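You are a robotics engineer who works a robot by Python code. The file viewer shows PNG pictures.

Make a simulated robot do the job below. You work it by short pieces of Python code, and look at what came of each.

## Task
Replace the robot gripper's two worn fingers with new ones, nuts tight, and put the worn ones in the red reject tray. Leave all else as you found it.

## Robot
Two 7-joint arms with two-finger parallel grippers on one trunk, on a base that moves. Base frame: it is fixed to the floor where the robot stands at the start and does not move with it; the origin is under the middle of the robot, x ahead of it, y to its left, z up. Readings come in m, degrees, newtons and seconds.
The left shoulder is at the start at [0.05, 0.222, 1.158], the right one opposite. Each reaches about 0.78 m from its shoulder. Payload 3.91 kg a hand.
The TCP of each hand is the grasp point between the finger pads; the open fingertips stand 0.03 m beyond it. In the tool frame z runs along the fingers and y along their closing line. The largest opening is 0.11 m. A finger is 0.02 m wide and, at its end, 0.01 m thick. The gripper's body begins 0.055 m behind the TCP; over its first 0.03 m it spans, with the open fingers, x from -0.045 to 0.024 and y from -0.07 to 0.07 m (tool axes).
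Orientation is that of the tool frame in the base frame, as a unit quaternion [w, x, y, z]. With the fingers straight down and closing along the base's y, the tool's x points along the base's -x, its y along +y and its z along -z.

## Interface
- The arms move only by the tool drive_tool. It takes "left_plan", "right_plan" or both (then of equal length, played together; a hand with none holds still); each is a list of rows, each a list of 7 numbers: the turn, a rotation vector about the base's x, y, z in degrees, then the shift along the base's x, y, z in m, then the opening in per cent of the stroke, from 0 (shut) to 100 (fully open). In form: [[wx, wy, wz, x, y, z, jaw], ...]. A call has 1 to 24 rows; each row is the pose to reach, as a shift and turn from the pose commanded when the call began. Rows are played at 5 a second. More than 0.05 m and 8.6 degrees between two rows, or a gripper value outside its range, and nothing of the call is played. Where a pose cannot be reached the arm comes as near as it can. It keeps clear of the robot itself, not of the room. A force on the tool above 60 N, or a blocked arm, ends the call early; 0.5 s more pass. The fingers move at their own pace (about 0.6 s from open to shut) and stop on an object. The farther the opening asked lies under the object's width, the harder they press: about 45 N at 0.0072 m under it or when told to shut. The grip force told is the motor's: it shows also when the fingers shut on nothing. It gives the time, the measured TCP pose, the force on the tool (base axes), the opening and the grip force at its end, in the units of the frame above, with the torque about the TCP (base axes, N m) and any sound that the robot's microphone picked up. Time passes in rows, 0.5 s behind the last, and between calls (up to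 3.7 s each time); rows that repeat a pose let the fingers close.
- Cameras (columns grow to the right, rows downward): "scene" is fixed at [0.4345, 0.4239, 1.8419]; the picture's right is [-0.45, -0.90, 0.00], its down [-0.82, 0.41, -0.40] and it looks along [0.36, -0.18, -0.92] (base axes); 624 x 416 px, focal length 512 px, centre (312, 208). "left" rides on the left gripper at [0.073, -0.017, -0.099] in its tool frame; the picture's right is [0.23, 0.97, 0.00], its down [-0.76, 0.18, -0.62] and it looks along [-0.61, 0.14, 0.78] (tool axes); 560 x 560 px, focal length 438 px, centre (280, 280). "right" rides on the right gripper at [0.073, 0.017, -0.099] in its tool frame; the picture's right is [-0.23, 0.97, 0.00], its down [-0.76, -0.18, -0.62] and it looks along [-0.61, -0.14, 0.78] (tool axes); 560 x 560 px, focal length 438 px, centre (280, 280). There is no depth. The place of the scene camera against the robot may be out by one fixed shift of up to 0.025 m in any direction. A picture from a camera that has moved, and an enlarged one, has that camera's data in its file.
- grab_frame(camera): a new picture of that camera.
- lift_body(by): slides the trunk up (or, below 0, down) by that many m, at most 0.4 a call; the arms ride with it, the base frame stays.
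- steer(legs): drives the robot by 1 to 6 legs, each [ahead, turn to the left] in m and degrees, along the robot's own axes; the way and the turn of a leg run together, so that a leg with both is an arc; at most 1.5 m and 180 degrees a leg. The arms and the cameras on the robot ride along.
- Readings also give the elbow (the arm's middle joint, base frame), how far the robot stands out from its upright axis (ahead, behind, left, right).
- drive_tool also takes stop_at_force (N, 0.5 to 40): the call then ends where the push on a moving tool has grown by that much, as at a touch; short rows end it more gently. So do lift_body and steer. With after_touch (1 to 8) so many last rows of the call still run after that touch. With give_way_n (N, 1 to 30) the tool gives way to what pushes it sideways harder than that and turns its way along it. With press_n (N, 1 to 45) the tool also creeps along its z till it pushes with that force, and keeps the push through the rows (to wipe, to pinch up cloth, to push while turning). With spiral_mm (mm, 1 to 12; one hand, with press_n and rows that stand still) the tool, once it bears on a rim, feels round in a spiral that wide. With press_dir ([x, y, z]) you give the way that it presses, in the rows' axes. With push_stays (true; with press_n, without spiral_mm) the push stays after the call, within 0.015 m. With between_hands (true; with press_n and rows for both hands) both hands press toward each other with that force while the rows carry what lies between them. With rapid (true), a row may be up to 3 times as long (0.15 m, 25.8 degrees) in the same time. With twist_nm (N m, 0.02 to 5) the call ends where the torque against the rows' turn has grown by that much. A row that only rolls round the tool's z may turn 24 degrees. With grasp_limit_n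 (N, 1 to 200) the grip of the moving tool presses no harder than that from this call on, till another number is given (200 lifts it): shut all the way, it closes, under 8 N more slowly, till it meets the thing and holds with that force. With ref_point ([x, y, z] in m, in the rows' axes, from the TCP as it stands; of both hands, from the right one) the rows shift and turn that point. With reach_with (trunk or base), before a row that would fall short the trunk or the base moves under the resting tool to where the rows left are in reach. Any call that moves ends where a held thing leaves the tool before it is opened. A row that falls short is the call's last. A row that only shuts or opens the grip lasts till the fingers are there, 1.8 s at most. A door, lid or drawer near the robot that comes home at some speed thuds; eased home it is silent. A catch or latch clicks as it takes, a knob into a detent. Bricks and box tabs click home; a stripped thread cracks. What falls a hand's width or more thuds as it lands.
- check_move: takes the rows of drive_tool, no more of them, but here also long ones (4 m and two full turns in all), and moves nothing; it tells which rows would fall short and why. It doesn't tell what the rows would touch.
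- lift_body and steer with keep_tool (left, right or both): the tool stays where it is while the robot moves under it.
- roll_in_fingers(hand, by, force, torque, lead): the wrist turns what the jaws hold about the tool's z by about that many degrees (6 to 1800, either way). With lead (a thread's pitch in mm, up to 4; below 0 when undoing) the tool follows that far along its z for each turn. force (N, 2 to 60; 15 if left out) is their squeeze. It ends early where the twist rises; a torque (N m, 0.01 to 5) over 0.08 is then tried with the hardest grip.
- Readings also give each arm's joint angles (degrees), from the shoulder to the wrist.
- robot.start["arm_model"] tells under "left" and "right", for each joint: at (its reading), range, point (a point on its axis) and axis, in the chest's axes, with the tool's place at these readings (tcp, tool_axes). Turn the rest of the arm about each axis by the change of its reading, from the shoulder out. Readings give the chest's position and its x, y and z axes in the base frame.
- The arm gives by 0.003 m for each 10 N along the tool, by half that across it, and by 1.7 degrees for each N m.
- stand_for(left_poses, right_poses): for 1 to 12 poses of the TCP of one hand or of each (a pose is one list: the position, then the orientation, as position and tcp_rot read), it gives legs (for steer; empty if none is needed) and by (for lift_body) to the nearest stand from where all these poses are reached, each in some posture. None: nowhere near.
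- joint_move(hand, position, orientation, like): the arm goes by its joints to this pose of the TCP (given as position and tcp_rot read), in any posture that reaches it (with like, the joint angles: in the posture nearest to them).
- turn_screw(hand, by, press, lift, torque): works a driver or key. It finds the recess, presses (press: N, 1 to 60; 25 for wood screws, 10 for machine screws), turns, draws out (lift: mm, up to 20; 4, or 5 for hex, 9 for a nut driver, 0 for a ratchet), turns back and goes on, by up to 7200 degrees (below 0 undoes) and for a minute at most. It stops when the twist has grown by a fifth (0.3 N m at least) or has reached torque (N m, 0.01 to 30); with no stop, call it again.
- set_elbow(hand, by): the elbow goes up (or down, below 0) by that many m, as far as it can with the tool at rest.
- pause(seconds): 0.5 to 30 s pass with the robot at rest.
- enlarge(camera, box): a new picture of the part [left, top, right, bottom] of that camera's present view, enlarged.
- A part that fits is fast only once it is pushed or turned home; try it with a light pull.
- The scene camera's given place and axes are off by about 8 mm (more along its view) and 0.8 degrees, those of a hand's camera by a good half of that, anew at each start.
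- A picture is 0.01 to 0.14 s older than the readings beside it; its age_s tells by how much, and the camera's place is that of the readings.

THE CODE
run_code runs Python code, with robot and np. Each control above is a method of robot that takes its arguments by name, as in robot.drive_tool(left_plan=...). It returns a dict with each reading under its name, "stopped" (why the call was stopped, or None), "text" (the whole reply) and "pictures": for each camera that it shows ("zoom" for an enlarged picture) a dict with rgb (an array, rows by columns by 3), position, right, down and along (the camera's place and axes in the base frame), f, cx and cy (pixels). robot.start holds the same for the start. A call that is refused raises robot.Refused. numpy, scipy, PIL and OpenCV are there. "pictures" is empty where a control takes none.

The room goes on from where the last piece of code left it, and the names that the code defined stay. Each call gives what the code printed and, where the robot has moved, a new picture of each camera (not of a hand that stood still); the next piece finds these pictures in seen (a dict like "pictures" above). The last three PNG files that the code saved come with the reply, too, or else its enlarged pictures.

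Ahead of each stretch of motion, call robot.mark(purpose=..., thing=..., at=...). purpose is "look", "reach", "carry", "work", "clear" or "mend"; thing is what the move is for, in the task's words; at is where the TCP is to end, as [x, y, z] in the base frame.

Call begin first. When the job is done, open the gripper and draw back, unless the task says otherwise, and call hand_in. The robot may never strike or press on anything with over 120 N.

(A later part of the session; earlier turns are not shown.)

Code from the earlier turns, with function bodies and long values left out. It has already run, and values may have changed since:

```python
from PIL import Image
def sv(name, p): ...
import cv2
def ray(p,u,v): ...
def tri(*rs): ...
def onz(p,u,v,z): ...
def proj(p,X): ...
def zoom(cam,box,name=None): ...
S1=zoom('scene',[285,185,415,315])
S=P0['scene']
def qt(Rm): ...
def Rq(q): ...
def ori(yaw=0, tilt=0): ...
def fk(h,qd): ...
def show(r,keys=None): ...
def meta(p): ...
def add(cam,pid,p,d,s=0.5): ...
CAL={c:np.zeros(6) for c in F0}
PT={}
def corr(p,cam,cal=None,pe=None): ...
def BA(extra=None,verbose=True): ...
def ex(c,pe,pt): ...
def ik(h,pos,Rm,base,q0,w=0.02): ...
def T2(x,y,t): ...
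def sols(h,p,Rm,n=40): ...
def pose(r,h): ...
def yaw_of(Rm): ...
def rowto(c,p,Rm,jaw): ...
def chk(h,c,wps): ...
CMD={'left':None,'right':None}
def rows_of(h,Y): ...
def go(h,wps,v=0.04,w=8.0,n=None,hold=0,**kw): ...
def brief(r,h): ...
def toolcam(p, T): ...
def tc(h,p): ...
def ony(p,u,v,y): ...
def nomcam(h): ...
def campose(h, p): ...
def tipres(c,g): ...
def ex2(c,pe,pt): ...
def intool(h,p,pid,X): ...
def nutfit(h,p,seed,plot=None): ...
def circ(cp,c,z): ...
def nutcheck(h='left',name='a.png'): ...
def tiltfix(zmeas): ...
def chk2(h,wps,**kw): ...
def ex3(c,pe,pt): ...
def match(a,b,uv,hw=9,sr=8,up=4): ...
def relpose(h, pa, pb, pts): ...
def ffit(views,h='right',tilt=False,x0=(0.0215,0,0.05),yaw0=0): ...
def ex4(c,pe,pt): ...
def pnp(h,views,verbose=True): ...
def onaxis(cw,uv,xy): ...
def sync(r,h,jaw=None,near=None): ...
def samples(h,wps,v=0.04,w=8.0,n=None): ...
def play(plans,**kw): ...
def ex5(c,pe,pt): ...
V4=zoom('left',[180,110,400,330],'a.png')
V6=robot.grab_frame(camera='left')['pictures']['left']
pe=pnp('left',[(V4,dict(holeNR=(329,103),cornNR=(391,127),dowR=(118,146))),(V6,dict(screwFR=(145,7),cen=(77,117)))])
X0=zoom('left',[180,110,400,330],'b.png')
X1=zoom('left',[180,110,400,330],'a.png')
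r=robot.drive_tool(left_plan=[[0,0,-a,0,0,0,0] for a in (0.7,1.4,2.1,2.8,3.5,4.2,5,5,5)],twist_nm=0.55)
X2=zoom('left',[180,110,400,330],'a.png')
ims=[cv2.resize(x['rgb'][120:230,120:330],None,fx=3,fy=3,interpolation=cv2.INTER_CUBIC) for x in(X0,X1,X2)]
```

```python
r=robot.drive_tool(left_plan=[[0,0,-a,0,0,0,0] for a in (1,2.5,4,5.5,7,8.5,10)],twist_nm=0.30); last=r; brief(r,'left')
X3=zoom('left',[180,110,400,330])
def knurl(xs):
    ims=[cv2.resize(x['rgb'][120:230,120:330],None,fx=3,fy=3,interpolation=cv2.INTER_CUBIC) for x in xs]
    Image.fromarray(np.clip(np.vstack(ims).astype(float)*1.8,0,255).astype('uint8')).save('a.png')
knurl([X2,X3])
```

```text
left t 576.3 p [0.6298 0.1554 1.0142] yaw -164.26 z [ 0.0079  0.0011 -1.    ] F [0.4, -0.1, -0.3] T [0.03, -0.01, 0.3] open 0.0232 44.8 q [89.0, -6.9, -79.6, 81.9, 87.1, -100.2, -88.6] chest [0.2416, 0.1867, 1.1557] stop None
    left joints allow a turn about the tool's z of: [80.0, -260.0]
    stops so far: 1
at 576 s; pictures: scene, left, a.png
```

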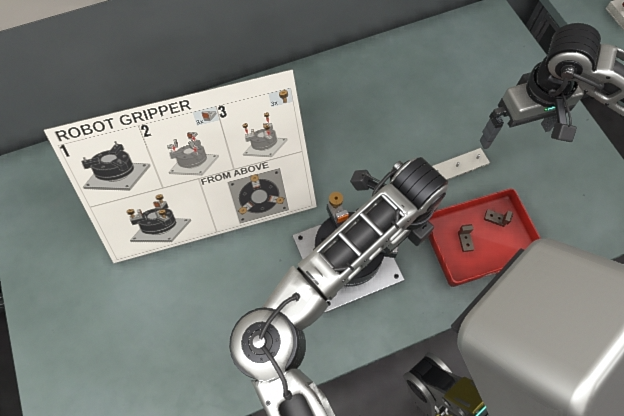

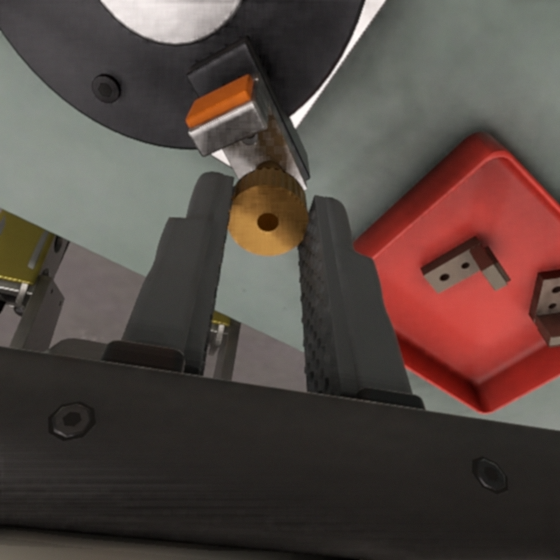

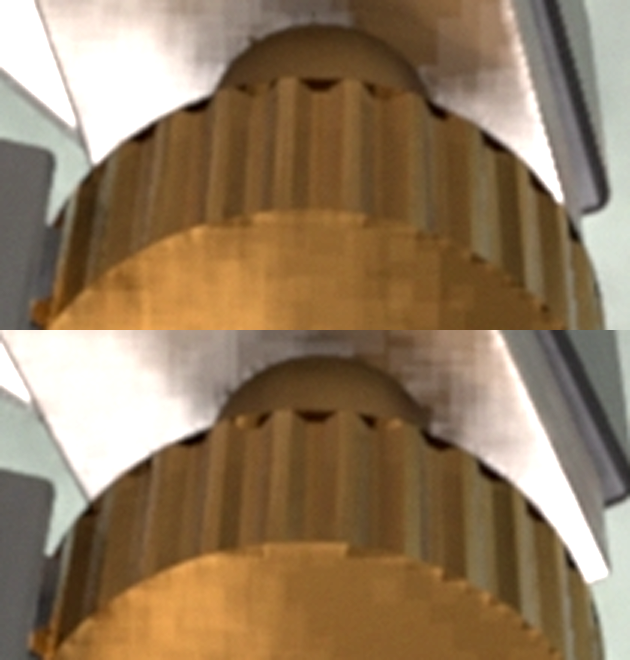

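```python
for i in range(3):
    r=robot.pause(seconds=0.6); print(r['t'],r['left_ft_torque'],r['left_ft_force'],'%.2f'%yaw_of(pose(r,'left')[1]))
last=r; print(r['text'])
```

```text
576.9 [0.01, 0.02, 0.17] [-0.1, -0.1, -0.4] -164.71
577.5 [0.0, -0.01, 0.12] [-0.6, 0.8, 0.2] -164.83
578.1 [-0.02, 0.02, 0.14] [0.1, -0.3, 0.0] -164.83
t: 578.1
left_position: [0.6298, 0.1554, 1.0142]
left_tcp_rot: [0.0, 0.991, 0.132, 0.004]
left_ft_force: [0.1, -0.3, 0.0]
left_mean force: [-0.46, -0.16, 0.39]
left_ft_torque: [-0.02, 0.02, 0.14]
left_opening: 0.0232
left_gripper_force: 45.2
left_joint angles: [89.0, -6.9, -79.6, 81.9, 87.1, -100.2, -89.1]
left_elbow: [0.5398, 0.4215, 1.1573]
right_position: [0.6897, -0.1212, 1.07]
right_tcp_rot: [0.0, 0.086, 0.996, 0.001]
right_ft_force: [0.3, 0.0, -0.7]
right_mean force: [0.37, 0.27, -0.31]
right_ft_torque: [0.02, 0.0, 0.01]
right_opening: 0.1099
right_gripper_force: 0.2
right_joint angles: [92.9, 79.9, -72.9, 107.2, -83.3, 108.7, -128.9]
right_elbow: [0.4721, -0.2857, 1.1664]
trunk travel left (down, up): [-0.398, 0.084]
robot x, y, heading: [0.2407, 0.187, 12.9]
stands out: [0.471, 0.293, 0.293, 0.573]
chest position: [0.2416, 0.1867, 1.1557]
chest axes: [[0.9753, 0.2209, 0.0], [-0.2209, 0.9753, 0.0], [0.0, 0.0, 1.0]]
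stops so far: 1
at 578 s; pictures: scene
```

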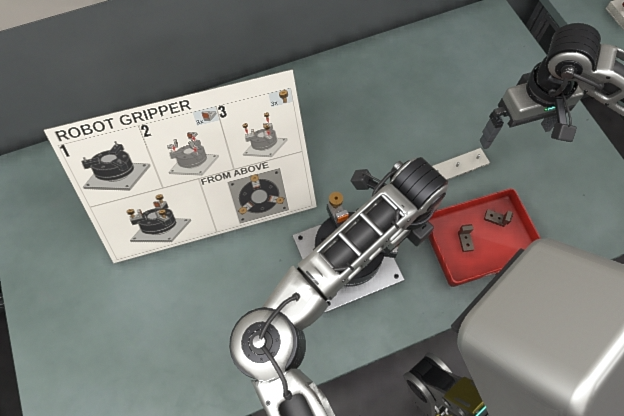

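```python
sync(last,'left',jaw=0,near=-165)
c=CMD['left']['p'].copy()
robot.mark(purpose='clear',thing='nut of the right finger',at=[0.61,0.40,1.15])
r=robot.drive_tool(left_plan=[[0,0,0,0,0,0,35]]); CMD['left']['jaw']=35
W=[([c[0],c[1],1.055],-164,38),([0.625,0.22,1.11],-140,70),([0.61,0.40,1.15],-90,100)]
chk2('left',W)
r=go('left',W,v=0.03); brief(r,'left')
Z1=zoom('scene',[285,185,415,315],'a.png'); Z2=zoom('scene',[410,140,560,295],'b.png'); Z3=zoom('left',[200,170,440,410],'c.png')
```

```text
12 every row is in reach
left t 581.8 p [0.6095 0.4    1.1518] yaw -90.16 z [ 0.0042  0.0042 -1.    ] F [-0.2, -0.4, 0.1] T [0.04, -0.03, 0.01] open 0.1072 0.0 q [114.8, 34.8, -86.4, 98.7, 113.1, -103.8, -35.6] chest [0.2417, 0.1866, 1.1559] stop None
    left joints allow a turn about the tool's z of: [140.0, -230.0]
    stops so far: 1
at 582 s; pictures: scene, left, a.png, b.png, c.png
```

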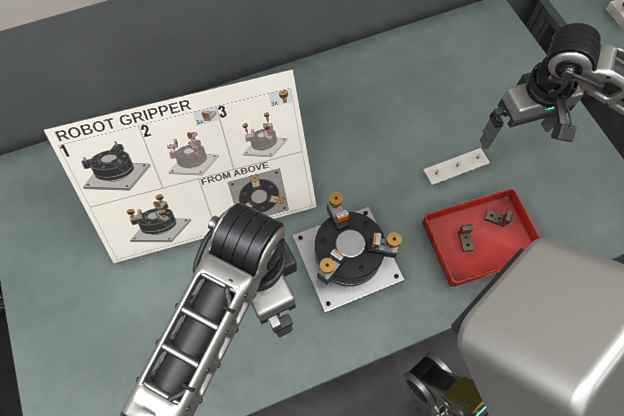

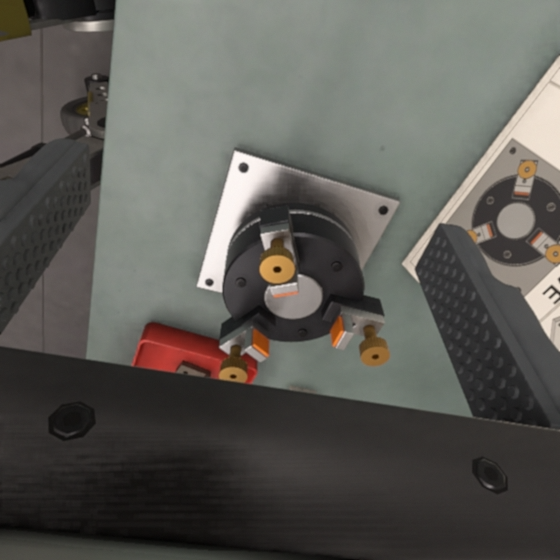

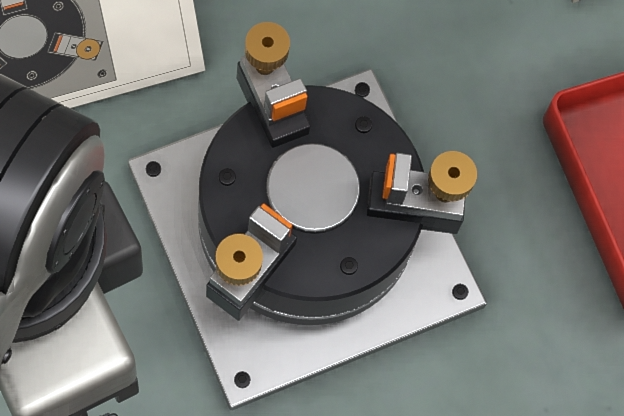

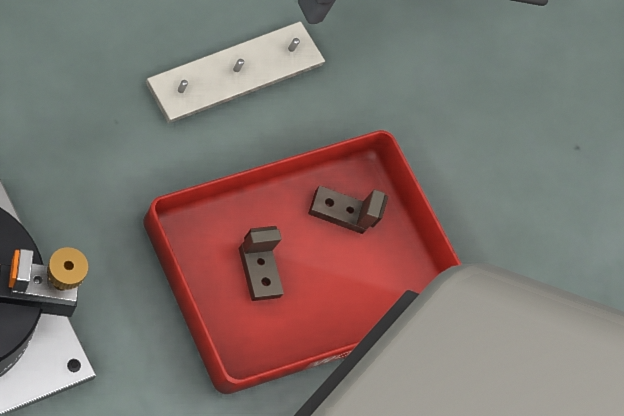

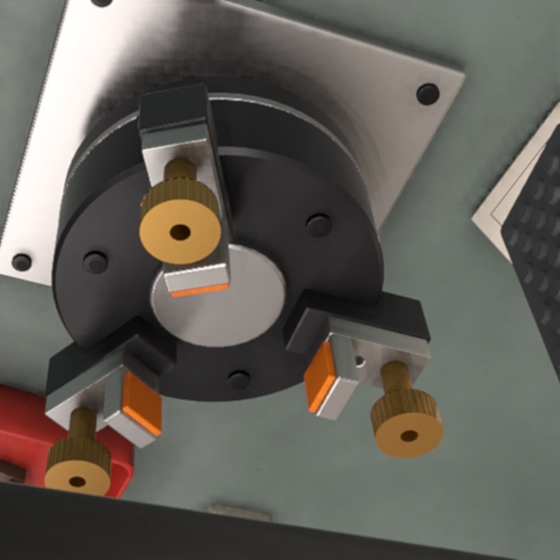

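```python
def sub(a,b,uv,hw):
    out=[]
    A=a[...,0].astype('float32')-a[...,2]; B=b[...,0].astype('float32')-b[...,2]
    for I in(A,B):
        u,v=uv; w=I[v-hw:v+hw+1,u-hw:u+hw+1]; yy,xx=np.mgrid[-hw:hw+1,-hw:hw+1]; top=np.percentile(w,85)
        m=np.clip((top*0.9-w)/(top*0.3),0,1)*((xx**2+yy**2)<=hw**2); out.append(np.array([(m*xx).sum(),(m*yy).sum()])/m.sum())
    return out[1]-out[0]
for k,uv in dict(nutL=(239,256),nutR=(453,172),nutF=(267,42)).items():
    cz=corr(Z1,'scene'); per=proj(cz,PT[k]+[0,0,0.001])-proj(cz,PT[k]); d=sub(S1['rgb'],Z1['rgb'],uv,11); print(k,'shift px',d,'px per mm up',per,'=> mm',round(float(d@per/(per@per)),2))
now=seen['scene']['rgb']
for k,uv in dict(tray=(426,219),rack=(433,178),card=(295,73),plate=(328,303)).items(): print(k,match(S['rgb'],now,uv,hw=8,sr=5))
```

```text
nutL shift px [-0.0501  0.0813] px per mm up [ 0.0496 -0.5573] => mm -0.15
nutR shift px [-0.0182  0.071 ] px per mm up [ 0.2696 -0.6321] => mm -0.11
nutF shift px [-0.0296  0.0063] px per mm up [ 0.0746 -0.7403] => mm -0.01
tray (array([ 0.026 , -0.0225], dtype=float32), 0.986805260181427)
rack (array([-0.0712,  0.0015], dtype=float32), 0.9960324168205261)
card (array([-0.0086,  0.0001], dtype=float32), 0.9997886419296265)
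plate (array([-0.005 ,  0.0281], dtype=float32), 0.9972419142723083)
at 582 s; pictures: none, as the robot has not moved
```

Request:
hand_in()

```text
Handed in.
```

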